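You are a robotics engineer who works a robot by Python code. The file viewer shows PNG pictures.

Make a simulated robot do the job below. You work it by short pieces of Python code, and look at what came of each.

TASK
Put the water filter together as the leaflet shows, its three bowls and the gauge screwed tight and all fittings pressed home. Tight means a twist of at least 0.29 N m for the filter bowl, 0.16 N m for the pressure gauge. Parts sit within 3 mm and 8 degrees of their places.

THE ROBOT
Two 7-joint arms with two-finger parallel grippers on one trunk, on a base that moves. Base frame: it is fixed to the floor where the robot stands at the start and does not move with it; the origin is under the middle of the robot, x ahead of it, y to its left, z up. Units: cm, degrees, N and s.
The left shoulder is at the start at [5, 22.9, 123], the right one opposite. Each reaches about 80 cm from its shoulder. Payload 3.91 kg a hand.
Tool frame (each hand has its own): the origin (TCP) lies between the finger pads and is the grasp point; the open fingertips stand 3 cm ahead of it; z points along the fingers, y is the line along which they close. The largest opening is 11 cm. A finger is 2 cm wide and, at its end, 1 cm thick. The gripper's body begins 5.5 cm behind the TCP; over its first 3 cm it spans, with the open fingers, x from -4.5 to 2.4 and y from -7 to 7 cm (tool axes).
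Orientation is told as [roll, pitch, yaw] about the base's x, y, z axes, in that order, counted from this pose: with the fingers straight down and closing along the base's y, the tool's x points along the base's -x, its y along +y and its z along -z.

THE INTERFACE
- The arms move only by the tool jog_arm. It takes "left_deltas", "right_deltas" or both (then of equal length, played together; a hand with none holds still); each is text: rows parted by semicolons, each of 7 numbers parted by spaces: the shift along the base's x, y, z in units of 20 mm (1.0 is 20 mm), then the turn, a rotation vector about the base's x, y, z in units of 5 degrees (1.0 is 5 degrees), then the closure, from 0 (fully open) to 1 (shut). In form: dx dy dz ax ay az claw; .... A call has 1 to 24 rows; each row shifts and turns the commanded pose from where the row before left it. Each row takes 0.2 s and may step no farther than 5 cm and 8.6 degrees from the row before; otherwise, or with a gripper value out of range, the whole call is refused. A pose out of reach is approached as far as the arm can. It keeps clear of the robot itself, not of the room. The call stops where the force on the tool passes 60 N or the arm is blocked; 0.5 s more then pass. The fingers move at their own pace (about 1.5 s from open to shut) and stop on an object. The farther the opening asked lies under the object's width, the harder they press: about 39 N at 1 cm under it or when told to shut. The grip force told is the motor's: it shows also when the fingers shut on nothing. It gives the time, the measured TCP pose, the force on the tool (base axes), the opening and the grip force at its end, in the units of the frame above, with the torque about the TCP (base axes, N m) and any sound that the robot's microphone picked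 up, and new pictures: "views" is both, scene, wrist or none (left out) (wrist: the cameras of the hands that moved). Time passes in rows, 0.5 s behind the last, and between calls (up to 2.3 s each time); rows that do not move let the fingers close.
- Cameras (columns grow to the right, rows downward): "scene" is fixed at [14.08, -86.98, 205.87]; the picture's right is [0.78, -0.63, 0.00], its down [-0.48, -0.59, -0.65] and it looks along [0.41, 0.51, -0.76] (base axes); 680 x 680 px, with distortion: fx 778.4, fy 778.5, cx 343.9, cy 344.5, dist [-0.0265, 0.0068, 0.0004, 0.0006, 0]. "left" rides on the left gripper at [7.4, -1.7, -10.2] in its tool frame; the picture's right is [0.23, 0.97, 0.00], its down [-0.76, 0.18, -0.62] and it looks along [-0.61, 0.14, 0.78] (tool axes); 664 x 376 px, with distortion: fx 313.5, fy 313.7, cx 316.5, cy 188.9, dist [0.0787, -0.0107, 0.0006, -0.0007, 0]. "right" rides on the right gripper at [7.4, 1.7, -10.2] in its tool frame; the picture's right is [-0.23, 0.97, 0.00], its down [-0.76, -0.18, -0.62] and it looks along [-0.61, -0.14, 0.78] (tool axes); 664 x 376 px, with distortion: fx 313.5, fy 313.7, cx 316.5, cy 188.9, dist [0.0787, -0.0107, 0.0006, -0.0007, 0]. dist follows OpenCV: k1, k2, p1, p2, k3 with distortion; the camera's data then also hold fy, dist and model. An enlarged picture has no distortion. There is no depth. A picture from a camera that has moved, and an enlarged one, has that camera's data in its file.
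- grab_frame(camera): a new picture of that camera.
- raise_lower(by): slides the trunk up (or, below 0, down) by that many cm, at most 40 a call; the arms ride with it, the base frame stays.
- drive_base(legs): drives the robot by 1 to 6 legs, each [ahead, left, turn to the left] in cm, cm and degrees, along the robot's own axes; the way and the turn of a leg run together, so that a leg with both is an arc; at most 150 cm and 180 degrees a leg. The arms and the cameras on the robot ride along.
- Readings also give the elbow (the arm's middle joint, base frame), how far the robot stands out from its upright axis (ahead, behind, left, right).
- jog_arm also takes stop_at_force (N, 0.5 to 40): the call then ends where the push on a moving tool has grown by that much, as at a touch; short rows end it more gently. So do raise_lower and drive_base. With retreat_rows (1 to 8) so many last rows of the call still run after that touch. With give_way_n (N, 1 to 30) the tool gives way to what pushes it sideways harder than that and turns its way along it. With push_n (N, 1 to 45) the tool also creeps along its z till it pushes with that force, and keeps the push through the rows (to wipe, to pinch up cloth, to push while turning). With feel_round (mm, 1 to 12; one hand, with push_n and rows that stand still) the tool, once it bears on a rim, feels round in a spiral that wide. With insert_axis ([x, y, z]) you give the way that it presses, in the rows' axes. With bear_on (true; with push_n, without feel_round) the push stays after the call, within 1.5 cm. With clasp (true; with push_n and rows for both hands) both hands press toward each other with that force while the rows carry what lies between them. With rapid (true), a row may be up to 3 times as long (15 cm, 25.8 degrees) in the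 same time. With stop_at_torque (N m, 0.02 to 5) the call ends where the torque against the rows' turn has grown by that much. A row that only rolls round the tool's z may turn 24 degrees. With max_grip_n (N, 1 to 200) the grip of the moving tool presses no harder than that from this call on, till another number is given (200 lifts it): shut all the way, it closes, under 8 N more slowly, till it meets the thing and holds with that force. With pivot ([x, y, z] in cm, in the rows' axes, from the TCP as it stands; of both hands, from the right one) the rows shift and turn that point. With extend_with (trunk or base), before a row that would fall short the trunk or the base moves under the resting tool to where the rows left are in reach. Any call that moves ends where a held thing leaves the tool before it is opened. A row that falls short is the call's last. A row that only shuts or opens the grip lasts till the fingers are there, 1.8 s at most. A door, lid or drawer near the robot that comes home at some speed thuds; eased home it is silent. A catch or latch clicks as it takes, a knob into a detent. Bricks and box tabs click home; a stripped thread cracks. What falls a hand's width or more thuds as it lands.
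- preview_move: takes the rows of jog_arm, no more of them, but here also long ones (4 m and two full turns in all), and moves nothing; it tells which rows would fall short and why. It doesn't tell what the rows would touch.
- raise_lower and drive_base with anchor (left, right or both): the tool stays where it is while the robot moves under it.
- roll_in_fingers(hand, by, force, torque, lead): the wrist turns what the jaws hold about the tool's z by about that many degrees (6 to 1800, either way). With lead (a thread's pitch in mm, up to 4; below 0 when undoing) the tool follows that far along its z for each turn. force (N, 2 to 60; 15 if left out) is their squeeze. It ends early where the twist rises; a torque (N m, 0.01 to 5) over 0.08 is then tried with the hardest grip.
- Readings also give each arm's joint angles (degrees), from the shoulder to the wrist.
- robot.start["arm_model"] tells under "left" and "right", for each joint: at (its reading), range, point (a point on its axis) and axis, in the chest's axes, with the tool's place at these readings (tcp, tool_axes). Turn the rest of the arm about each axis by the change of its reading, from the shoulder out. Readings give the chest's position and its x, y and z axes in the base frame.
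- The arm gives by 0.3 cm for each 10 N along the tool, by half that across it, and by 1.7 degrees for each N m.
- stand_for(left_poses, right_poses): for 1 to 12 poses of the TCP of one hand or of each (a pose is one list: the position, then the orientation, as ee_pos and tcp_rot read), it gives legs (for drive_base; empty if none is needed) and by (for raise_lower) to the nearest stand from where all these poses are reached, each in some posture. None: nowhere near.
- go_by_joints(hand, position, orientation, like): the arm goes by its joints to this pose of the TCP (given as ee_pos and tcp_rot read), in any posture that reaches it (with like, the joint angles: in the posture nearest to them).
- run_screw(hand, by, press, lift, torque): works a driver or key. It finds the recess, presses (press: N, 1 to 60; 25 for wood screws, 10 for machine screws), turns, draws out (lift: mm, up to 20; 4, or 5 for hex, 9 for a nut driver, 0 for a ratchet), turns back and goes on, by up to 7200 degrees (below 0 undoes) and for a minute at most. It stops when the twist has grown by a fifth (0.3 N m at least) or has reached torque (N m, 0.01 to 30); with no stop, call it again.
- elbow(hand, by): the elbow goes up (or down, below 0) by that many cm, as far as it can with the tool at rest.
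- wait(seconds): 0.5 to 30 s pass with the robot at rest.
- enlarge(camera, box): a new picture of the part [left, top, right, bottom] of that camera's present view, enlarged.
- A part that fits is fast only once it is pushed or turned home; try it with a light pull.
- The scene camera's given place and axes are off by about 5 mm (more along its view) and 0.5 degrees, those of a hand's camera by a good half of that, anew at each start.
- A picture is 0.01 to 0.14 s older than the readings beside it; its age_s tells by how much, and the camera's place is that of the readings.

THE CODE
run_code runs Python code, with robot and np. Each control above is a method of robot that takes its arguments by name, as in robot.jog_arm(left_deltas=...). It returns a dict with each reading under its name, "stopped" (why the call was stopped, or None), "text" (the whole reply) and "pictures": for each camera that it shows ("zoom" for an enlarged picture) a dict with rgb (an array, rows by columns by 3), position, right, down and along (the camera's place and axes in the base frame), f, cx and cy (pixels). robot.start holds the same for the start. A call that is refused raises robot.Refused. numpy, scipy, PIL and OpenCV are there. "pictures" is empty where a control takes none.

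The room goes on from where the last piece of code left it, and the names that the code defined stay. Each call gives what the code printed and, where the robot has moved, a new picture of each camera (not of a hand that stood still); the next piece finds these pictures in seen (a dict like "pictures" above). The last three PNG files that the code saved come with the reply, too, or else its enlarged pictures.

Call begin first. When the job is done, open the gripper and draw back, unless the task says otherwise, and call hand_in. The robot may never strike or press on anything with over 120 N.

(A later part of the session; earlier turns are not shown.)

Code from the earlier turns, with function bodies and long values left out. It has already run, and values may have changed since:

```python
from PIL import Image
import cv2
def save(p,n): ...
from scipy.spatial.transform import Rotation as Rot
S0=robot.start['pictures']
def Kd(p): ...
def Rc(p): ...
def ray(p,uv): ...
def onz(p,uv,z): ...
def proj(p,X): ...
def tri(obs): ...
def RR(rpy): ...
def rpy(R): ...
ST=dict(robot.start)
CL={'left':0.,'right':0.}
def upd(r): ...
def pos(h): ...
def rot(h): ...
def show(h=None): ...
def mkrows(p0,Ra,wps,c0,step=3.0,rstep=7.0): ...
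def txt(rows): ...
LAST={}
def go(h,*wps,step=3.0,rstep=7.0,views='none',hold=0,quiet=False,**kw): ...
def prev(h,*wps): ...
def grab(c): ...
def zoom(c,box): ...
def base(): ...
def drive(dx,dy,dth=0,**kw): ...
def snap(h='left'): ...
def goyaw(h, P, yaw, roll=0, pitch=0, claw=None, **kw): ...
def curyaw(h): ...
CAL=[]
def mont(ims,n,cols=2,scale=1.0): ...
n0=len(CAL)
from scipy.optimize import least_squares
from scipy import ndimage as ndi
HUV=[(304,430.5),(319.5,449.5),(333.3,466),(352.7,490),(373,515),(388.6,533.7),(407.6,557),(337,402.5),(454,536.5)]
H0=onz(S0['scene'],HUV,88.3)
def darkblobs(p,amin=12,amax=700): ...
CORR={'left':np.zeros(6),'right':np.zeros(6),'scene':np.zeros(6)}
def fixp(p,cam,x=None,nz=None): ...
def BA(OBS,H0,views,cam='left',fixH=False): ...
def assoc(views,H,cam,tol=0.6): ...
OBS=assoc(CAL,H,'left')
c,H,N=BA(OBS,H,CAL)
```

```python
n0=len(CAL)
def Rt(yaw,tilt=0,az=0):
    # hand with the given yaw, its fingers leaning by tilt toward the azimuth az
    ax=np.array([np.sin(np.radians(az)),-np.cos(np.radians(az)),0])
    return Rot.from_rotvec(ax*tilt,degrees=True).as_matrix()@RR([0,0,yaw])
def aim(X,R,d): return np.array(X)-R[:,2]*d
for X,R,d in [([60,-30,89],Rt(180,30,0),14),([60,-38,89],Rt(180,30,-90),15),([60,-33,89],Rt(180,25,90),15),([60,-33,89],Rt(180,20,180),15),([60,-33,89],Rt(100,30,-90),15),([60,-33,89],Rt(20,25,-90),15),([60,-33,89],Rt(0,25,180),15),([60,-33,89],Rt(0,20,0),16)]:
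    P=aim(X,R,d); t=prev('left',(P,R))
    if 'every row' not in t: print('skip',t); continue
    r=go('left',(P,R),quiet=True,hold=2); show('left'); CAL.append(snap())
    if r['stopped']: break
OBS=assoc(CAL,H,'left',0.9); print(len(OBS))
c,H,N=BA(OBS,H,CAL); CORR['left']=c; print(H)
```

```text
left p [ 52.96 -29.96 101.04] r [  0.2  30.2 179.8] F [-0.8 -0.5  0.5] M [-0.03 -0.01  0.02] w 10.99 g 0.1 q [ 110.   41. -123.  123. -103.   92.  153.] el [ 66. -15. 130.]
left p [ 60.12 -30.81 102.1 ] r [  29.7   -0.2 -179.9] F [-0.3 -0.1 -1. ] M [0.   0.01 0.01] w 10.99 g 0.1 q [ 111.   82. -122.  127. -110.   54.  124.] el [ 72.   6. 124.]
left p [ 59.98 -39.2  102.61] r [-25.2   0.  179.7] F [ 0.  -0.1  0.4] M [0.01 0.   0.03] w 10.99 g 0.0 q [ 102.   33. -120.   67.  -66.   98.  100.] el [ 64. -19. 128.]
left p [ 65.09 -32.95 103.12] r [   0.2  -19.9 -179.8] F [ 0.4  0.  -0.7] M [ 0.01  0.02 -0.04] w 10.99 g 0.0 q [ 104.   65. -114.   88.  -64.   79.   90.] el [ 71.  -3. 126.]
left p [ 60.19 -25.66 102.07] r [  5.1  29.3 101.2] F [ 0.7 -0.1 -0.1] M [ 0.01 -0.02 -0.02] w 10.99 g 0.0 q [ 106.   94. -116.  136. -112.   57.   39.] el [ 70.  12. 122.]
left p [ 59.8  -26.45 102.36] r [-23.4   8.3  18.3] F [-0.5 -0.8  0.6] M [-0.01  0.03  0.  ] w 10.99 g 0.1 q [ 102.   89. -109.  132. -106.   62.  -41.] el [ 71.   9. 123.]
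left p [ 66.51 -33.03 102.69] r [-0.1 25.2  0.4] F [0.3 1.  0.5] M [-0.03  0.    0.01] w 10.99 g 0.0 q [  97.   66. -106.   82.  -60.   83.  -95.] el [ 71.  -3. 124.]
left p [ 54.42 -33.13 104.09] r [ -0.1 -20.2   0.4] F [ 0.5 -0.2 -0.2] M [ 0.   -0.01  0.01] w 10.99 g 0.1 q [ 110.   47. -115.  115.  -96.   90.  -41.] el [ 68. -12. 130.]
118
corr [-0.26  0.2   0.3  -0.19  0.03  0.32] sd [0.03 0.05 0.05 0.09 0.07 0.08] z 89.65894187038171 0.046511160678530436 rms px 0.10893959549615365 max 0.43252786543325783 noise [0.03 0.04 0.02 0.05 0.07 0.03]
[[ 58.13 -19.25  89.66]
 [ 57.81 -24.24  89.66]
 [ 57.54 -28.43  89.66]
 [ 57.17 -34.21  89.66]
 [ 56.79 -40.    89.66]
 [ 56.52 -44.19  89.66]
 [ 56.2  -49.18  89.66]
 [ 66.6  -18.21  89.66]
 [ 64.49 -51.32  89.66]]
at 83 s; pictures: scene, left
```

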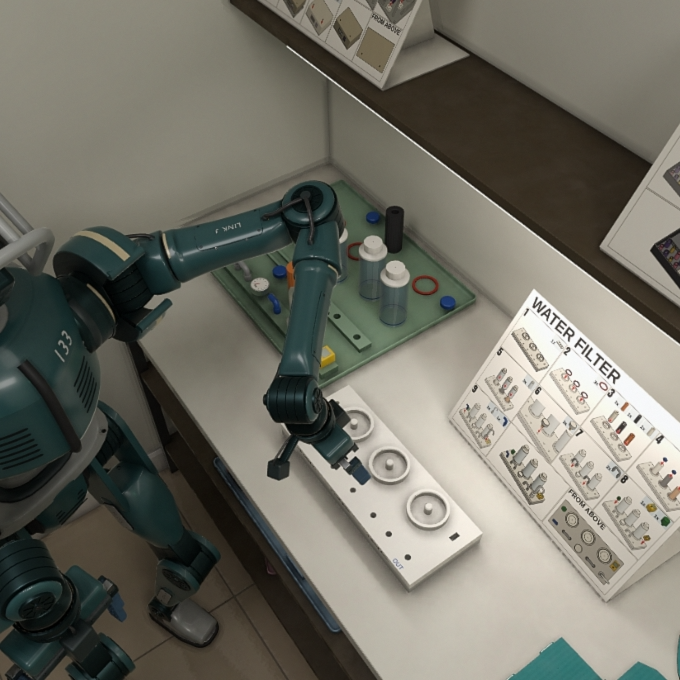

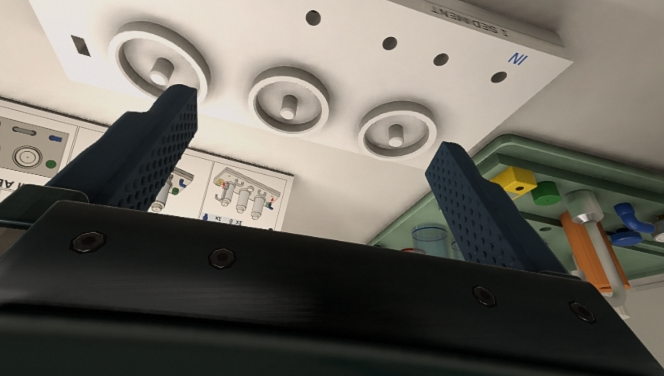

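```python
CALF=[fixp(p,'left',None,N[k]) for k,p in enumerate(CAL)]
MO=H[3].copy(); MU=(H[0]-H[6])/np.linalg.norm(H[0]-H[6]); MV=np.array([MU[1],-MU[0],0]); ZM=H[0,2]
def mf(u,v,z=0): return MO+MU*u+MV*v+np.array([0,0,z])
def imf(X): d=np.array(X)-MO; return np.array([d@MU,d@MV,d[2]])
print(np.array([imf(x) for x in H]), np.degrees(np.arctan2(MV[1],MV[0])))
FM=np.zeros((376,664),np.uint8)
cv2.fillPoly(FM,[np.array([(0,180),(45,180),(75,150),(122,107),(148,106),(170,80),(201,83),(202,135),(153,208),(462,254),(421,178),(440,137),(464,141),(484,175),(504,181),(566,268),(664,280),(664,376),(0,376)])],1)
def circ(c,r,n=72,a0=0,a1=360):
    a=np.radians(np.linspace(a0,a1,n,endpoint=False)); return np.array(c)+np.c_[r*np.cos(a),r*np.sin(a),0*a]
def gray(p):
    if '_g' not in p: p['_g']=ndi.gaussian_filter(p['rgb'].astype(np.float32),(0.6,0.6,0))
    return p['_g']
def edgepts(p,c,r,win=4,mask=None,n=72,side=None,thr=3,pol=0):
    X=circ(c,r,n); X2=circ(c,r*1.02,n); 
    if ((X-p['position'])@p['along']).min()<0.5*np.linalg.norm(np.array(c)-p['position']): return np.zeros((0,2))
    uv=proj(p,X); t=np.roll(uv,-1,0)-np.roll(uv,1,0); nn=np.c_[t[:,1],-t[:,0]]; nn/=np.linalg.norm(nn,axis=1)[:,None]
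    nn*=np.sign((nn*(proj(p,X2)-uv)).sum(1))[:,None]
    s=np.arange(-win,win+.01,0.25); g=gray(p); out=[]; hh,ww=g.shape[:2]
    d=np.array(c)[:2]-p['position'][:2]; d/=np.linalg.norm(d)
    for i in range(n):
        u=uv[i]
        if not(win<u[0]<ww-win-1 and win<u[1]<hh-win-1): continue
        if mask is not None and mask[int(u[1]),int(u[0])]: continue
        f=((X[i]-c)[:2]@d)/r
        if side=='far' and f<-0.1: continue
        if side=='near' and f>0.1: continue
        P=u+s[:,None]*nn[i]; pr=np.stack([ndi.map_coordinates(g[...,k],[P[:,1],P[:,0]],order=1) for k in range(3)],1)
        gr=np.gradient(pr,0.25,axis=0); m=np.linalg.norm(gr,axis=1)/1.732
        if pol: m=m*(np.sign(gr.sum(1))==pol)
        m=ndi.gaussian_filter1d(m,2); j=int(np.argmax(m))
        if m[j]<thr or j==0 or j==len(s)-1: continue
        dj=0.5*(m[j-1]-m[j+1])/(m[j-1]-2*m[j]+m[j+1]-1e-9); out.append(u+(s[j]+0.25*dj)*nn[i])
    return np.array(out).reshape(-1,2)
def fitcircle(views,c,r,wins=(5,3,2),mask=FM,fixz=False,fixr=False,verbose=True,**kw):
    x=np.r_[c,r].astype(float); free=[0,1]+([] if fixz else [2])+([] if fixr else [3])
    for w in wins:
        E=[]
        for p in views:
            e=edgepts(p,x[:3],x[3],w,mask if (mask is not None and 'Rbase' not in p and p['rgb'].shape[:2]==mask.shape) else None,**kw)
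            if len(e)>5: E.append((p,)+ray(p,e))
        if not E: print('no edges'); return x
        def res(y):
            z=x.copy(); z[free]=y
            return np.concatenate([np.linalg.norm((o+v*((z[2]-o[2])/v[:,2])[:,None]-z[:3])[:,:2],axis=1)-z[3] for p,o,v in E])
        s=least_squares(res,x[free],loss='cauchy',f_scale=0.04); x[free]=s.x
    rr=res(x[free])
    if verbose: print('circle',x,'views',len(E),'pts',len(rr),'mad',round(float(np.median(abs(rr))),3))
    return x
def draw(p,curves,sc=2,box=None):
    im=cv2.resize(p['rgb'],None,fx=sc,fy=sc,interpolation=cv2.INTER_CUBIC)
    cols=[(255,0,0),(0,255,0),(0,120,255),(255,255,0),(255,0,255),(0,255,255)]
    for k,X in enumerate(curves):
        uv=(proj(p,np.array(X).reshape(-1,3))+0.5)*sc-0.5
        if len(uv)==1: cv2.drawMarker(im,tuple(int(round(t)) for t in uv[0]),cols[k%6],cv2.MARKER_CROSS,9,1)
        else: cv2.polylines(im,[np.round(uv*16).astype(np.int32)],True,cols[k%6],1,cv2.LINE_AA,4)
    if box is not None: im=im[int(box[1]*sc):int(box[3]*sc),int(box[0]*sc):int(box[2]*sc)]
    return im
print(tri([(CALF[1],(241,84)),(CALF[3],(356,161)),(CALF[5],(420,42)),(CALF[0],(249,39))]))
cv=[circ(mf(10.6,8.4,1.0),3.6),circ(mf(10.6,8.4,1.0),3.1),circ(mf(10.6,8.4,1.6),0.6),circ(mf(0,8.4,1.0),3.6),circ(mf(0,8.4,1.0),3.1),circ(mf(0,8.4,1.6),0.6)]
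mont([draw(CALF[1],cv,3,[150,0,350,170]),draw(CALF[3],cv,3,[250,70,450,240]),draw(CALF[5],cv,3,[290,0,510,220]),draw(CALF[-1],cv,3,[240,40,450,180])],'a.png')
```

```text
[[ 14.99   0.     0.  ]
 [  9.99   0.     0.  ]
 [  5.79   0.     0.  ]
 [  0.     0.     0.  ]
 [ -5.81   0.     0.  ]
 [-10.01  -0.     0.  ]
 [-15.01   0.     0.  ]
 [ 16.57   8.39   0.  ]
 [-16.6    8.4    0.  ]] -3.688224268441988
(array([ 65.69, -24.29,  91.08]), [0.04, 0.05, 0.04, 0.08])
at 83 s; pictures: a.png
```

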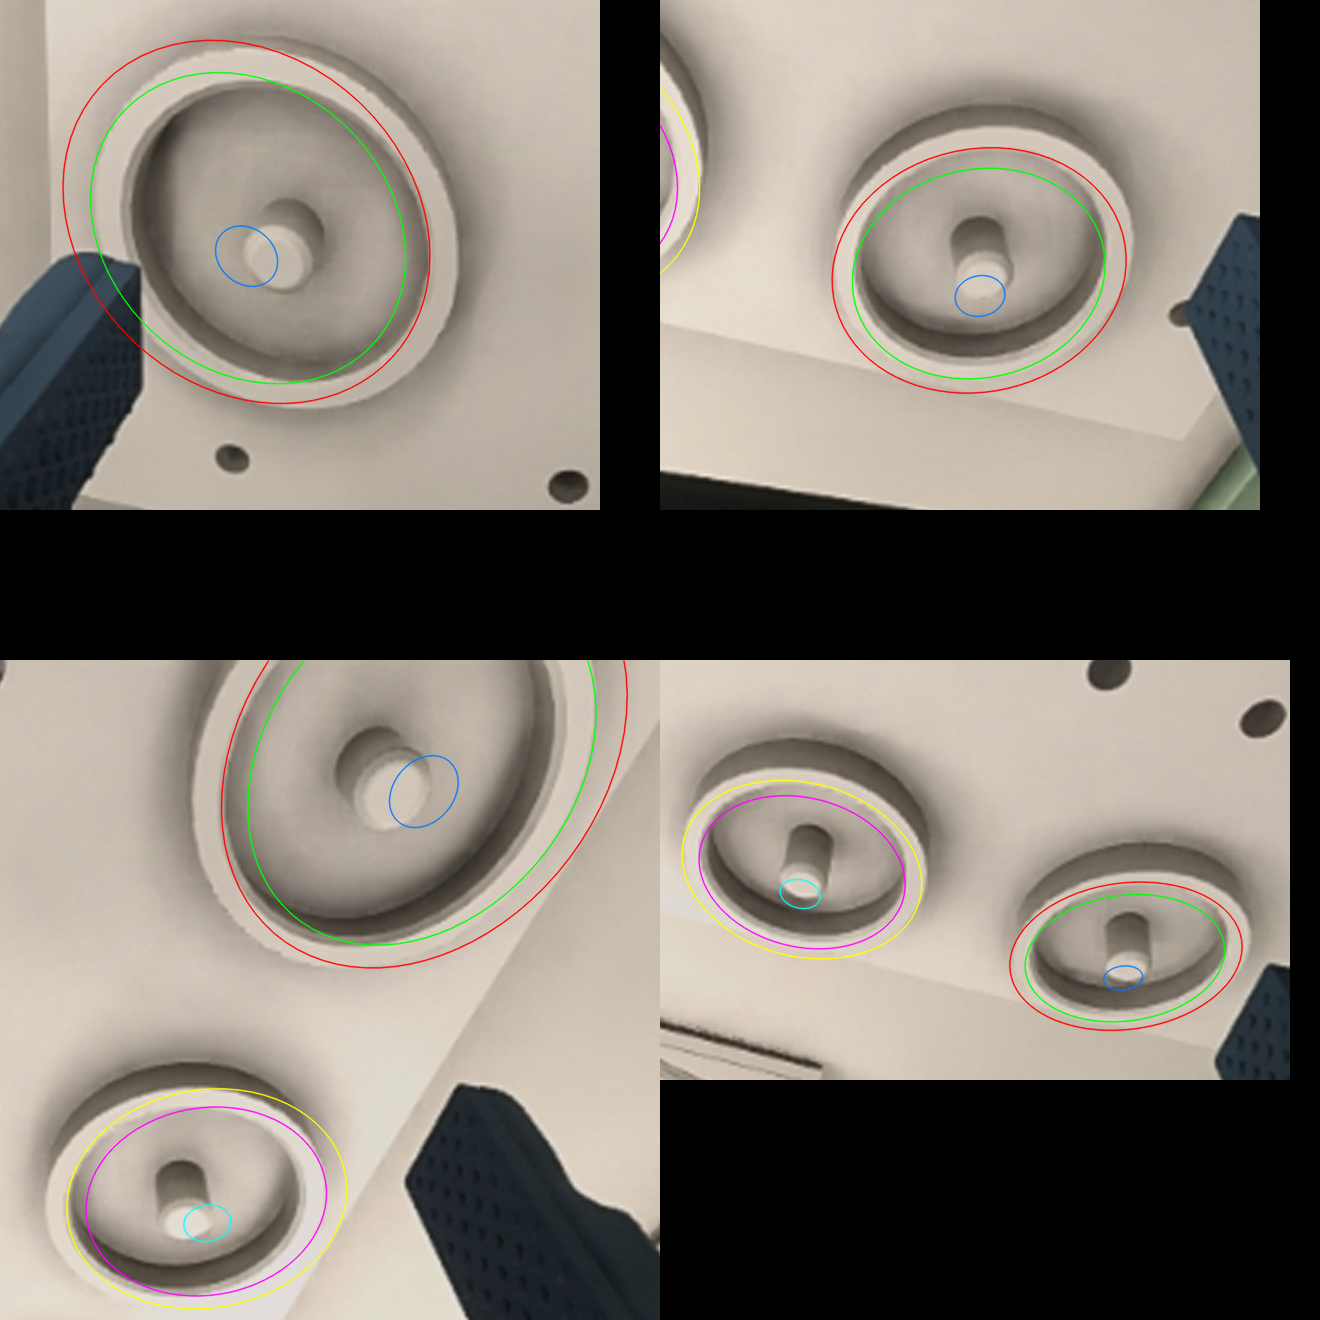

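```python
print(imf([65.69,-24.29,91.08]))
SO=[];SI=[];SP=[]
for u in (10.5,0,-10.5):
    a=fitcircle(CALF,mf(u,7.8,1.0),3.7,wins=(3,2,2),side='near',pol=-1); 
    b=fitcircle(CALF,mf(u,7.8,0.85),3.0,wins=(3,2,2),side='far',pol=1); 
    s=fitcircle(CALF,mf(u,7.8,0.0),0.65,wins=(3,2,2),side='near',pol=1,n=36)
    print(imf(a[:3]),a[3],imf(b[:3]),b[3],imf(s[:3]),s[3]); SO.append(a);SI.append(b);SP.append(s)
cv=[circ(a[:3],a[3]) for a in SO[:2]+SI[:2]+SP[:2]]
mont([draw(CALF[1],cv,3,[150,0,350,170]),draw(CALF[3],cv,3,[250,70,450,240]),draw(CALF[5],cv,3,[290,0,510,220]),draw(CALF[-1],cv,3,[240,40,450,180])],'a.png')
```

```text
[10.45  7.87  1.42]
circle [ 65.63 -24.25  90.83   3.57] views 15 pts 472 mad 0.009
circle [ 65.62 -24.24  90.72   2.95] views 15 pts 430 mad 0.01
circle [ 65.62 -24.24  89.67   0.69] views 14 pts 255 mad 0.009
[10.48  7.8   1.17] 3.572354570495219 [10.49  7.8   1.06] 2.948334031099205 [10.49  7.79  0.01] 0.6863910960768681
circle [ 64.95 -34.72  90.83   3.57] views 21 pts 582 mad 0.008
circle [ 64.95 -34.71  90.71   2.96] views 20 pts 547 mad 0.011
circle [ 64.95 -34.71  89.67   0.68] views 14 pts 259 mad 0.01
[-0.01  7.8   1.17] 3.574631964075984 [-0.    7.8   1.05] 2.955954721953203 [0.   7.79 0.01] 0.6839369476582928
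circle [ 64.27 -45.19  90.83   3.57] views 19 pts 473 mad 0.009
circle [ 64.27 -45.19  90.72   2.95] views 17 pts 482 mad 0.012
circle [ 64.27 -45.19  89.67   0.68] views 15 pts 258 mad 0.01
[-10.5    7.8    1.17] 3.5707708748343134 [-10.5    7.79   1.07] 2.948985661736276 [-10.5    7.79   0.01] 0.6820601642816362
at 83 s; pictures: a.png
```

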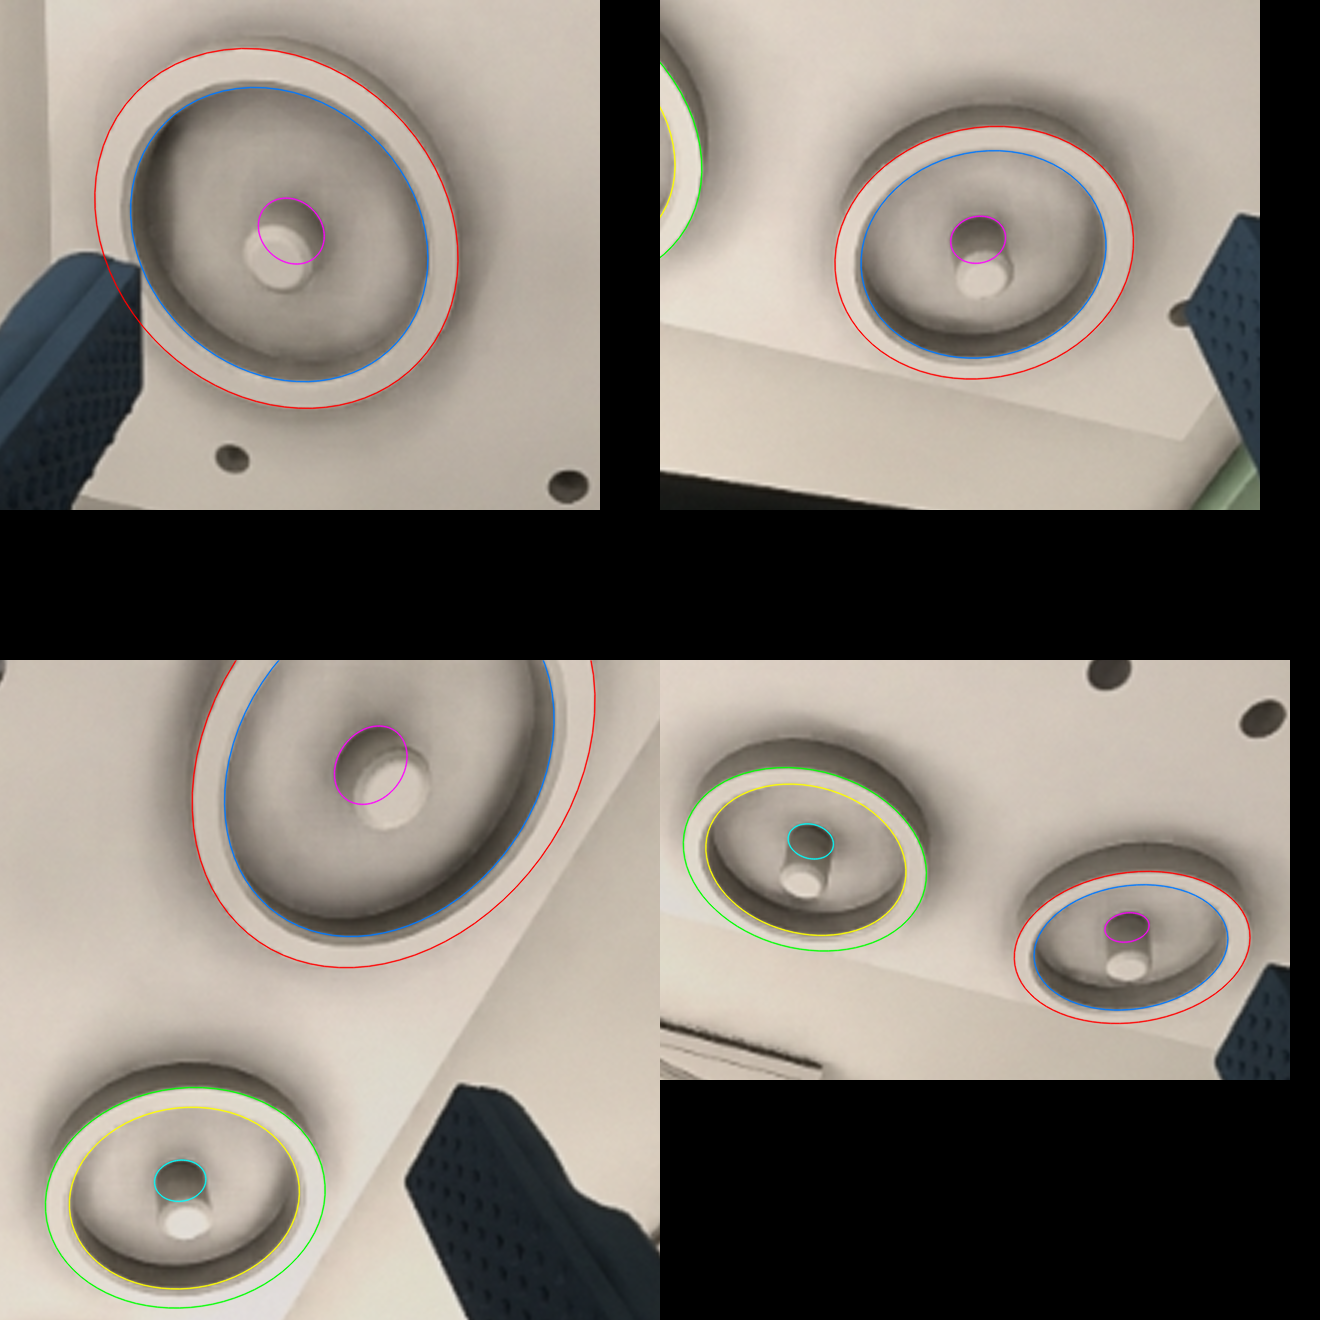

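```python
SOCK=[mf(10.5,7.8),mf(0,7.8),mf(-10.5,7.8)]
def snapf(h='left'): return fixp(snap(h),h)
TR=[]
for P,yaw in [([62,-22,109],0),([70,-6,109],0),([72,8,109],0),([72,24,109],0),([83,18,108],0),([84,2,108],0),([84,-8,108],30)]:
    t=prev('left',(P,[0,0,yaw]))
    if 'every row' not in t: print('skip',P,t); continue
    r=goyaw('left',P,yaw,quiet=True,hold=2); show('left'); TR.append(snapf())
    if r['stopped']: break
mont(TR[1:],'a.png')
```

```text
left p [ 61.96 -22.21 109.05] r [ 0.2  0.5 -0.6] F [ 1.2  0.1 -0.6] M [-0.01 -0.02  0.02] w 10.99 g 0.1 q [ 120.   82. -111.  123.  -82.   95.  -68.] el [ 71.   6. 125.]
left p [ 69.91  -5.8  108.73] r [ 0.1 -0.3 -0.1] F [ 0.   0.2 -0.1] M [-0.01 -0.01  0.03] w 10.99 g 0.0 q [106. 118. -90. 128. -88. 105. -98.] el [ 64.  23. 120.]
left p [ 72.26   8.01 108.97] r [ 0.  -0.4  0.4] F [ 0.6  0.4 -0.7] M [0.03 0.02 0.02] w 10.99 g 0.1 q [  91.  143.  -81.  124.  -86.   98. -126.] el [ 53.  31. 124.]
skip [72, 24, 109] left hand would fall short: row 1 (row 1: joint 2, 6 at its end (1 is at the shoulder); short by 11.4 cm and 0.0 degrees; another posture of the arm reaches the last pose; with extend_with the robot looks for a place from which the rows are in reach)
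left p [ 83.04  18.04 108.26] r [-0.1  0.2  0. ] F [ 0.  -1.   0.2] M [-0.03 -0.01  0.  ] w 10.99 g 0.1 q [  89.  138.  -82.   92.  -89.   98. -154.] el [ 56.  30. 123.]
left p [ 84.05   2.14 107.95] r [-0.1  0.2  0. ] F [-0.4 -0.4 -0.3] M [-0.01  0.01  0.  ] w 10.99 g 0.0 q [  88.  120.  -82.   97.  -88.   97. -130.] el [ 63.  24. 123.]
left p [ 83.84  -8.18 107.85] r [ 0.   0.  29.8] F [-0.5  0.2  0.1] M [-0.01 -0.02 -0.04] w 10.99 g 0.0 q [ 85. 105. -79.  94. -88.  96. -88.] el [ 68.  17. 124.]
at 94 s; pictures: scene, left, a.png
```

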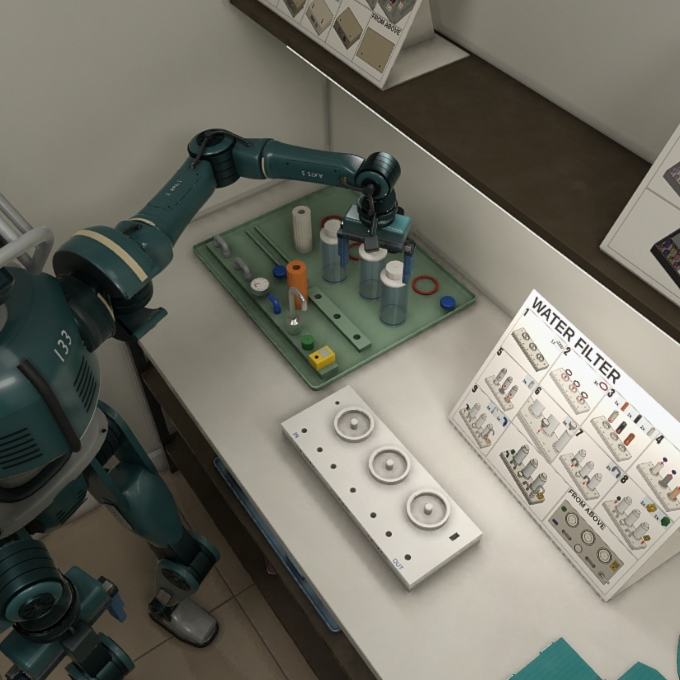

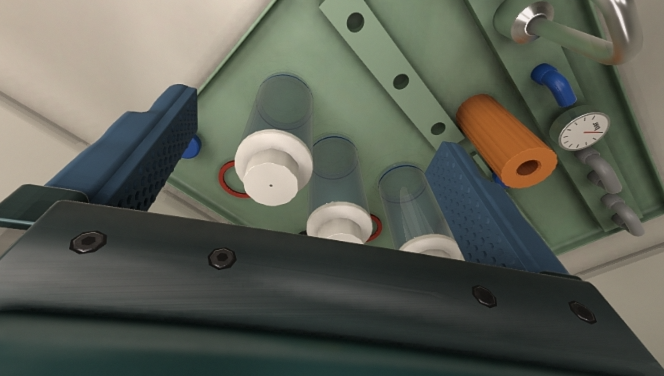

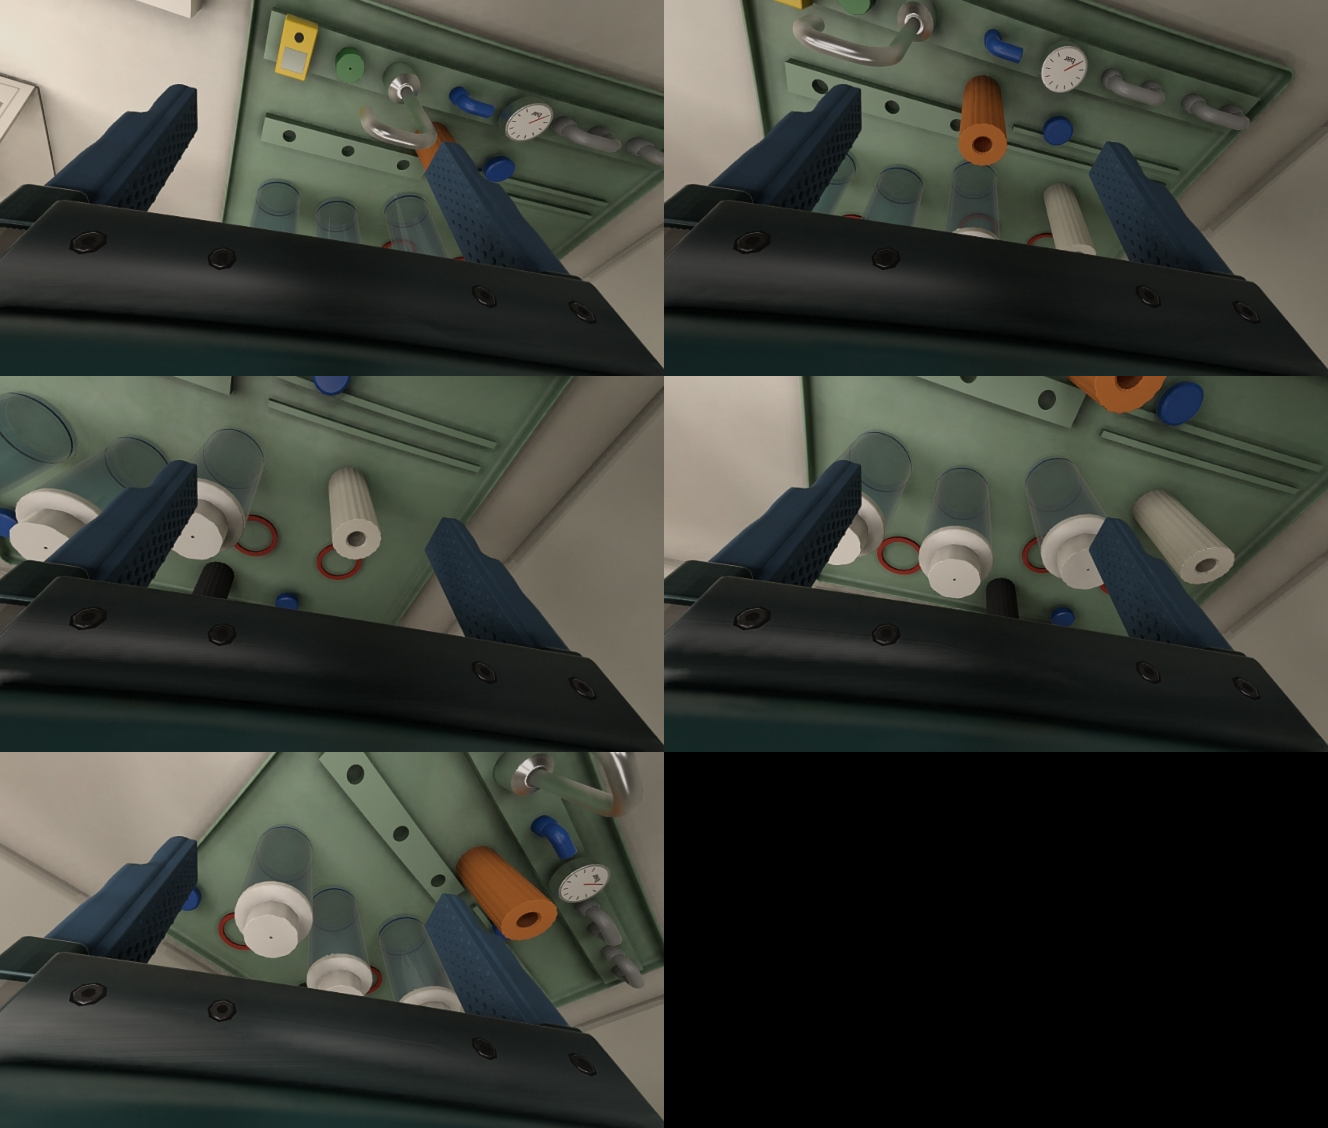

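```python
F={}
F['b1']=tri([(TR[3],(192.5,161)),(TR[4],(424,194))])
F['b2']=tri([(TR[3],(45.5,172)),(TR[4],(290.5,203.5))])
F['orange']=tri([(TR[2],(318.5,144)),(TR[5],(527,167.5))])
F['white']=tri([(TR[3],(356,162.5)),(TR[4],(541,188))])
F['h1']=tri([(TR[1],(289,135.5)),(TR[2],(156,87)),(TR[5],(355,22))])
F['h2']=tri([(TR[1],(348,151)),(TR[2],(228,107)),(TR[5],(401,81.5))])
F['h3']=tri([(TR[1],(403,165)),(TR[4],(383,23.5)),(TR[5],(438,128.5))])
F['cap1']=tri([(TR[1],(500,170)),(TR[2],(394,132)),(TR[4],(519,29))])
F['ringA']=tri([(TR[3],(339.5,185)),(TR[2],(380,243))])
for k,v in F.items(): print(k,v)
SZ=[zoom('scene',[285,190,465,340]),zoom('scene',[195,220,345,390])]
print({a:b for a,b in SZ[0].items() if a!='rgb'})
```

```text
b1 (array([ 89.01,  10.93, 101.18]), [0.0, 0.0])
b2 (array([ 91.92,   2.07, 101.24]), [0.0, 0.0])
orange (array([78.16,  9.42, 96.75]), [0.0, 0.0])
white (array([89.3 , 22.59, 96.93]), [0.06, 0.06])
h1 (array([80.9 , -6.65, 87.6 ]), [0.0, 0.04, 0.04])
h2 (array([81.32,  0.38, 87.67]), [0.04, 0.03, 0.03])
h3 (array([81.77,  7.41, 87.66]), [0.08, 0.1, 0.06])
cap1 (array([79.73, 18.41, 88.34]), [0.1, 0.05, 0.15])
ringA (array([100.51,  25.02,  85.27]), [0.02, 0.02])
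{'position': array([ 14.08, -86.98, 205.87]), 'right': array([ 0.78, -0.63,  0.  ]), 'down': array([-0.48, -0.59, -0.65]), 'along': array([ 0.41,  0.51, -0.76]), 'f': 2935.7, 'cx': 222.4, 'cy': 640.1, 'age_s': 0.055}
at 94 s; pictures: 176_zoom.png, 177_zoom.png
```

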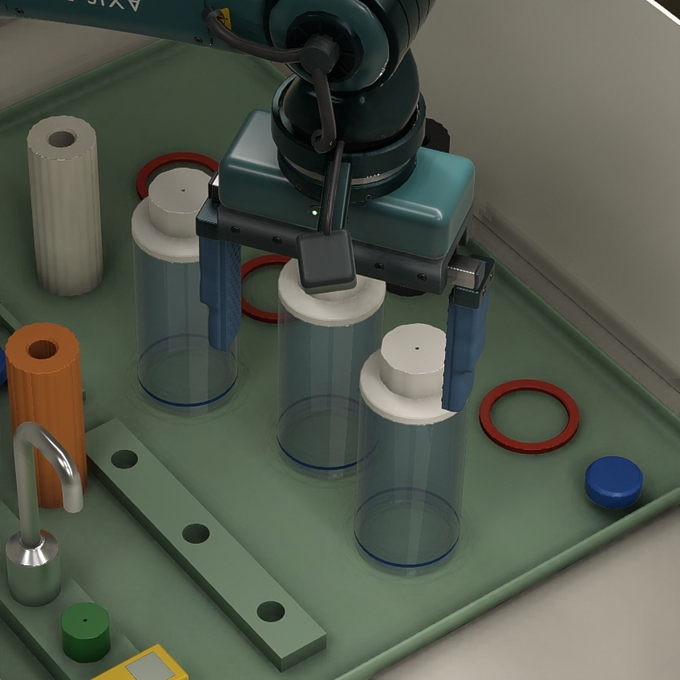

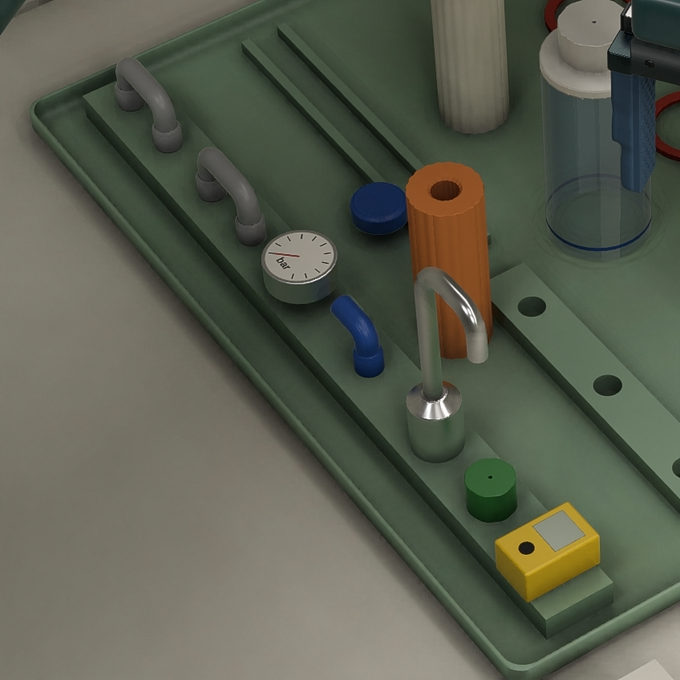

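```python
ZM_=zoom('scene',[270,375,490,595])
ob=[(ZM_,uv,X) for uv,X in zip([(106,171.5),(154,230.3),(196,281.5),(256,355),(319,432),(366.5,490.5),(425.5,562.5),(207.7,85.5),(569,499)],H)]
ob+=[(SZ[0],(183.3,190),F['b1'][0]),(SZ[0],(61.5,138.5),F['white'][0]),(SZ[0],(42.5,349),F['orange'][0]),(SZ[0],(270.5,611.5),F['h1'][0]),(SZ[0],(195.5,533.5),F['h2'][0]),(SZ[0],(124,459),F['h3'][0])]
def res(x): return np.concatenate([(proj(fixp(p,'scene',x),X)-uv)/p['f']*140/0.05 for p,uv,X in ob]+[x/0.6])
s=least_squares(res,np.zeros(6),loss='soft_l1'); CORR['scene']=s.x; print(s.x,res(s.x)[:-6].reshape(-1,2)*0.05)
def zs(box): return fixp(zoom('scene',box),'scene')
SA=fixp(SZ[0],'scene'); SB=fixp(SZ[1],'scene')
print('b3',tri([(SA,(417,348)),(TR[5],(271,185.5))]))
print('b2',onz(SA,(332.5,252.5),101.2))
print('black',onz(SA,(415,138.5),96.75))
for n,uv in [('ringA',(182,181)),('ringB',(277,288)),('ringC',(529,415))]: print(n,onz(SA,uv,87.0))
for n,uv in [('cap2',(332,156)),('cap3',(614,477))]: print(n,onz(SA,uv,88.3))
print('cap1',onz(SB,(379,203),88.3))
o=fitcircle([SA,TR[2],TR[5]],F['orange'][0],1.8,wins=(4,3,2),mask=None)
o=fitcircle([SA,TR[2],TR[5]],F['orange'][0],0.72,wins=(3,2,2),mask=None)
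o=fitcircle([SA,TR[3],TR[4]],F['white'][0],0.72,wins=(3,2,2),mask=None)
rc=fitcircle([SA,TR[4],TR[5]],onz(SA,(529,415),87.0),2.3,wins=(4,3,2),side='near')
rc=fitcircle([SA,TR[4],TR[5]],onz(SA,(529,415),87.0),2.8,wins=(4,3,2),side='far')
```

```text
[-0.72 -0.62  0.35  0.16 -0.03  0.33] [[ 0.01 -0.04]
 [ 0.01 -0.03]
 [-0.   -0.02]
 [-0.01 -0.01]
 [-0.01  0.01]
 [-0.01  0.  ]
 [-0.02  0.01]
 [ 0.03  0.02]
 [ 0.01  0.02]
 [-0.05 -0.1 ]
 [-0.02  0.04]
 [ 0.01  0.05]
 [ 0.04  0.05]
 [ 0.01 -0.01]
 [-0.01 -0.02]]
b3 (array([ 90.51,  -6.61, 101.28]), [0.01, 0.01])
b2 [ 91.93   1.78 101.2 ]
black [105.24   9.94  96.75]
ringA [99.56 24.56 87.  ]
ringB [97.9  13.37 87.  ]
ringC [102.24  -3.98  87.  ]
cap2 [107.24  19.34  88.3 ]
cap3 [101.61 -11.42  88.3 ]
cap1 [79.77 18.32 88.3 ]
circle [78.16  9.41 96.89  1.99] views 3 pts 207 mad 0.019
circle [78.15  9.41 96.77  0.75] views 3 pts 209 mad 0.021
circle [89.32 22.58 96.97  0.74] views 3 pts 210 mad 0.019
circle [102.35  -3.84  86.9    2.28] views 3 pts 87 mad 0.035
circle [102.38  -3.82  86.7    2.88] views 3 pts 86 mad 0.025
at 94 s; pictures: 178_zoom.png
```

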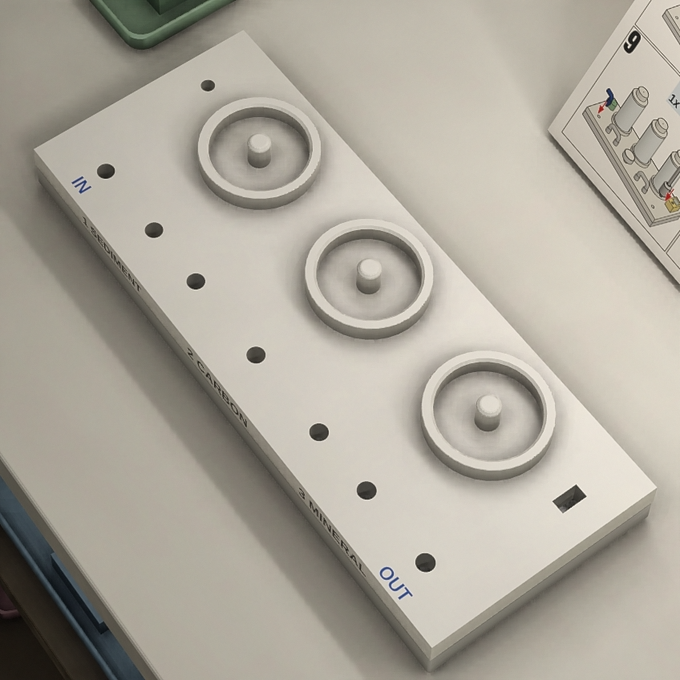

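```python
SC0=fixp(S0['scene'],'scene')
print('teal',onz(SC0,(559,638),86.4),onz(SC0,(508,678),86.4),'leaf',onz(SC0,(450,420),86.4),onz(SC0,(607,601),86.4),'edge',onz(SC0,(380,678),86.4),onz(SC0,(240,480),86.4))
print('lamp',onz(SC0,(287,46.5),133),onz(SC0,(678,351),133),'backwall',onz(SC0,(331,162),86.4),onz(SC0,(510,312),86.4))
def fine(h,P,R=None,tol=0.06,rtol=0.3,n=3,**kw):
    R=rot(h) if R is None else (RR(R) if np.ndim(R)==1 else R)
    for i in range(n):
        e=np.array(P)-pos(h); er=Rot.from_matrix(R@rot(h).T).magnitude()*57.3
        if np.linalg.norm(e)<tol and er<rtol: break
        r=go(h,(P,R),hold=1,quiet=True,**kw)
        if r['stopped']: break
    return np.array(P)-pos(h)
r=goyaw('left',[70,-14,109],0,quiet=True)
r=drive(-1.2,-18); show()
for i in range(4):
    r=go('left',([68,-30,106],[0,0,0]),hold=1,quiet=True); print(pos('left'),ST['left_tcp_rot'],ST['chest position'])
for i in range(3):
    r=upd(robot.wait(seconds=0.5)); print('w',pos('left'),ST['left_tcp_rot'],ST['chest position'])
```

```text
teal [ 66.5 -72.7  86.4] [ 56.07 -71.87  86.4 ] leaf [ 81.95 -32.71  86.4 ] [ 76.87 -73.62  86.4 ] edge [ 41.33 -59.86  86.4 ] [ 44.21 -18.63  86.4 ]
lamp [ 90.95  26.47 133.  ] [ 84.42 -63.76 133.  ] backwall [114.26  43.99  86.4 ] [111.01 -20.75  86.4 ]
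drive dt 1.8 None (array([ 16.38, -17.76, 122.48]), np.float64(-72.08506753339016)) [16.41, -17.43, -72.1] [41.6, 29.5, 59.4, 52.8]
left p [ 69.17 -31.32 109.17] r [ 0.1 -0.2  0.1] F [-0.9  0.2  0.7] M [ 0.02 -0.03  0.01] w 10.99 g 0.1 q [ 85. 102. -74. 120. -84.  98. -89.] el [ 68.  -1. 124.]
right p [  8.75 -59.28 114.82] r [  0.    0.1 -72.1] F [ 0.6 -0.2  0.8] M [0.01 0.01 0.01] w 11.0 g 0.2 q [  98.   53.  -77.  120.  -75.  104. -111.] el [-20. -56. 126.]
[ 67.9  -29.98 106.  ] [0.0, -0.2, 0.1] [16.38, -17.76, 122.48]
[ 67.9  -30.02 106.04] [0.0, -0.2, 0.1] [16.38, -17.76, 122.48]
[ 68.12 -29.93 105.89] [-0.1, 0.5, 0.0] [16.39, -17.75, 122.48]
[ 67.98 -30.   106.08] [-0.1, -0.3, -0.3] [16.38, -17.76, 122.48]
w [ 67.96 -30.   106.07] [-0.1, -0.3, -0.3] [16.38, -17.76, 122.48]
w [ 67.96 -30.   106.07] [-0.1, -0.3, -0.3] [16.38, -17.76, 122.48]
w [ 67.97 -30.   106.07] [-0.1, -0.3, -0.3] [16.38, -17.76, 122.48]
at 101 s; pictures: scene, right, left
```

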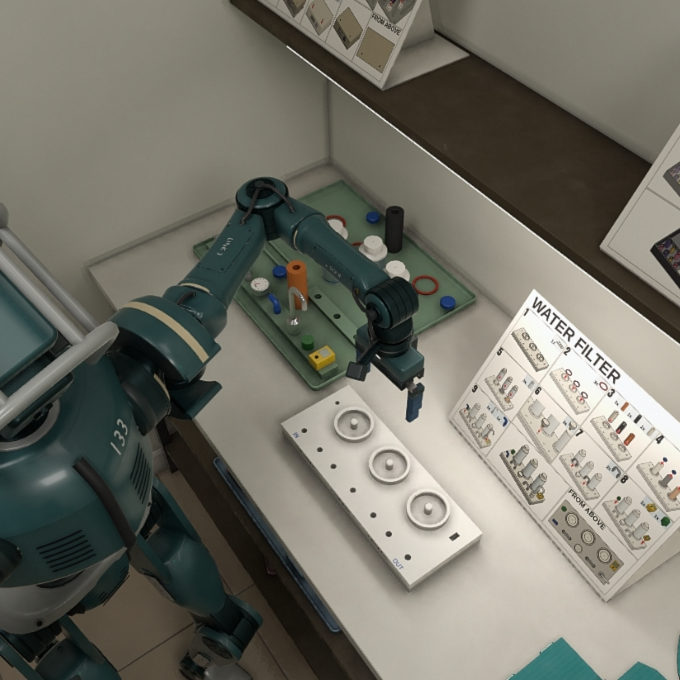

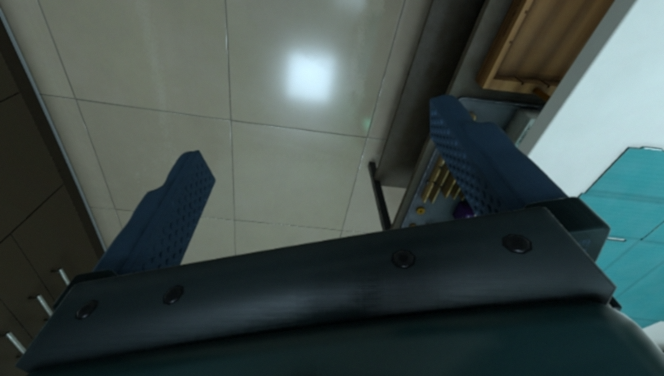

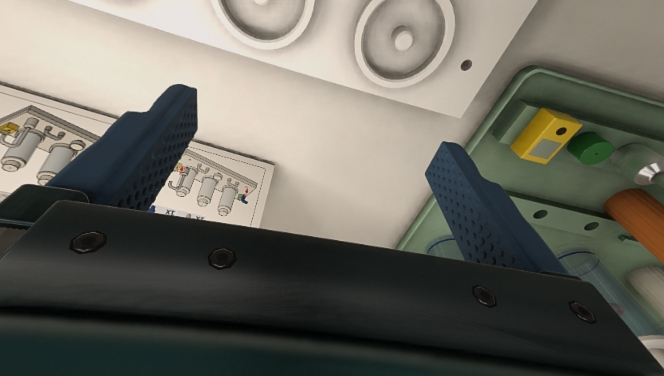

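```python
CMD={h:[pos(h),rot(h)] for h in ('left','right')}
def sync(h=None):
    for a in ([h] if h else ['left','right']): CMD[a]=[pos(a),rot(a)]
def cpos(h): return CMD[h][0].copy()
def crot(h): return CMD[h][1].copy()
SKIP=('t:','left_','right_','trunk travel','robot x','stands out','chest ','left joints allow','right joints allow','stops so far')
def extra(r): return ' | '.join(l for l in r['text'].split('\n') if not l.startswith(SKIP))
def go(h,*wps,step=3.0,rstep=7.0,views='none',hold=1,quiet=False,learn=0.35,**kw):
    rows,c=mkrows(CMD[h][0],CMD[h][1],wps,CL[h],step,rstep)
    rows+= [[0]*6+[c]]*hold
    for i in range(0,len(rows),24):
        ch=rows[i:i+24]
        r=upd(robot.jog_arm(**{h+'_deltas':txt(ch)},views=views if i+24>=len(rows) else 'none',**kw))
        CL[h]=ch[-1][6]; LAST['r']=r
        ex=extra(r)
        if ex and not quiet: print('  >>',ex)
        if r['stopped']:
            if quiet: print('STOPPED:',r['stopped'])
            sync(h); return r
        for w in ch:
            CMD[h][0]=CMD[h][0]+2*np.array(w[:3]); CMD[h][1]=Rot.from_rotvec(5*np.array(w[3:6]),degrees=True).as_matrix()@CMD[h][1]
    e=pos(h)-CMD[h][0]; rv=Rot.from_matrix(rot(h)@CMD[h][1].T).as_rotvec(degrees=True)
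    if 'push_n' in kw or 'give_way_n' in kw: sync(h)
    elif np.linalg.norm(e)>0.6 or np.linalg.norm(rv)>2.5: print('  !! off the aim by',e,rv)
    elif learn and np.linalg.norm(ST[h+'_ft_force'])<3.0:
        CMD[h][0]=CMD[h][0]+learn*e; CMD[h][1]=Rot.from_rotvec(learn*rv,degrees=True).as_matrix()@CMD[h][1]
    return r
def goyaw(h,P,yaw,claw=None,**kw):
    y0=curyaw(h); n=max(1,int(np.ceil(abs(yaw-y0)/80))); p0=cpos(h)
    return go(h,*[(p0+(np.array(P,float)-p0)*(i+1)/n, RR([0,0,y0+(yaw-y0)*(i+1)/n]),claw) for i in range(n)],**kw)
def W(w): return float(np.clip(1-w/11,0,1))
def grip(h,w,n=2,**kw): return go(h,(None,None,W(w)),hold=n,learn=0,**kw)
_drive=drive
def drive(*a,**k):
    r=_drive(*a,**k); sync(); return r
def fine(h,P,R=None,tol=0.07,rtol=0.4,n=3,**kw):
    R=crot(h) if R is None else (RR(R) if np.ndim(R)==1 else R)
    for i in range(n):
        r=go(h,(P,R),hold=1,learn=0.6,**kw)
        e=np.array(P)-pos(h); er=Rot.from_matrix(R@rot(h).T).magnitude()*57.3
        if r['stopped'] or (np.linalg.norm(e)<tol and er<rtol): break
    return e
def chkman(p):
    o=assoc([p],H,p['hand'],0.8) if 'fixed' not in p else []
    q=fixp(p,p['hand'])
    for k,j,uv,d in o: print(' hole',j,'off',(onz(q,uv,ZM)-H[j])[:2])
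p=snap(); chkman(p); q=fixp(p,'left')
a=fitcircle([q],SOCK[0]+[0,0,1.17],3.57,wins=(3,2),side='near',pol=-1,fixz=True,fixr=True); print(a[:2]-SOCK[0][:2])
B=[np.array([89.01,10.93,101.2]),np.array([91.93,1.85,101.2]),np.array([90.51,-6.61,101.2])]
print(prev('left',([80,-14,107],[0,0,0]),(B[2]+[0,0,5.5],[0,0,0]),(B[2]+[0,0,1.4],[0,0,0])))
```

```text
hole 7 off [0.01 0.15]
circle [ 65.62 -24.14  90.83   3.57] views 1 pts 18 mad 0.005
[-0.01  0.09]
every row is in reach
at 101 s; pictures: scene
```

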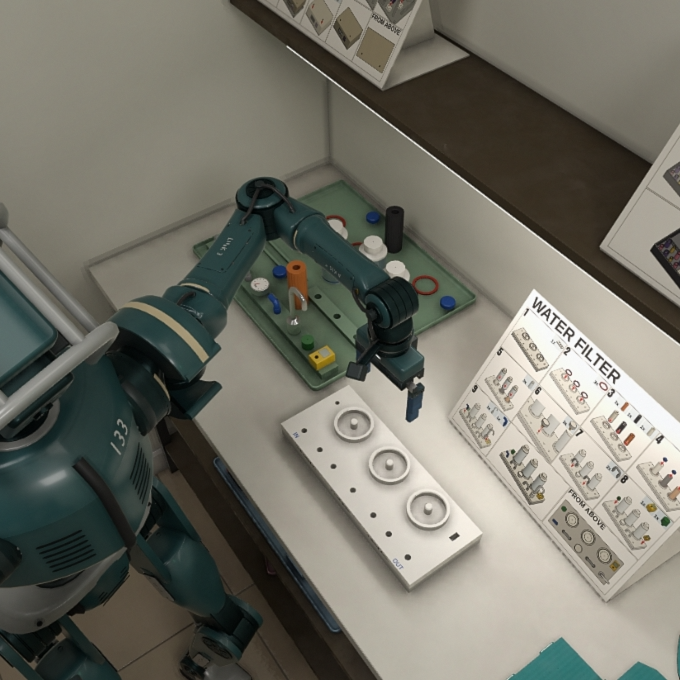

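```python
r=go('left',([80,-14,107],[0,0,30],W(5.6)),(B[2]+[0,0,5.0],[0,0,60]),hold=2); show('left')
p=snapf(); print(fitcircle([p],B[2],1.8,wins=(6,3,2),mask=None,fixz=True))
def tooltips(h,w=None):
    w=ST[h+'_width'] if w is None else w; R=rot(h);P=pos(h)
    return [np.array([P+R@np.array([a,s*(w/2+b),3]) for a,b in ((-1,0),(1,0),(1,1),(-1,1))]) for s in (-1,1)]
Image.fromarray(draw(p,[circ(B[2],1.8),B[2]]+tooltips('left'),2)).save('a.png')
```

```text
left p [ 90.49  -6.7  106.19] r [ 0.2  0.3 60.2] F [ 0.1 -0.1 -0.5] M [0.03 0.02 0.06] w 5.55 g 0.1 q [ 81. 118. -83.  72. -85.  90. -93.] el [ 63.   5. 125.]
circle [ 90.77  -6.53 101.2    1.84] views 1 pts 64 mad 0.017
[ 90.77  -6.53 101.2    1.84]
at 104 s; pictures: scene, left, a.png
```

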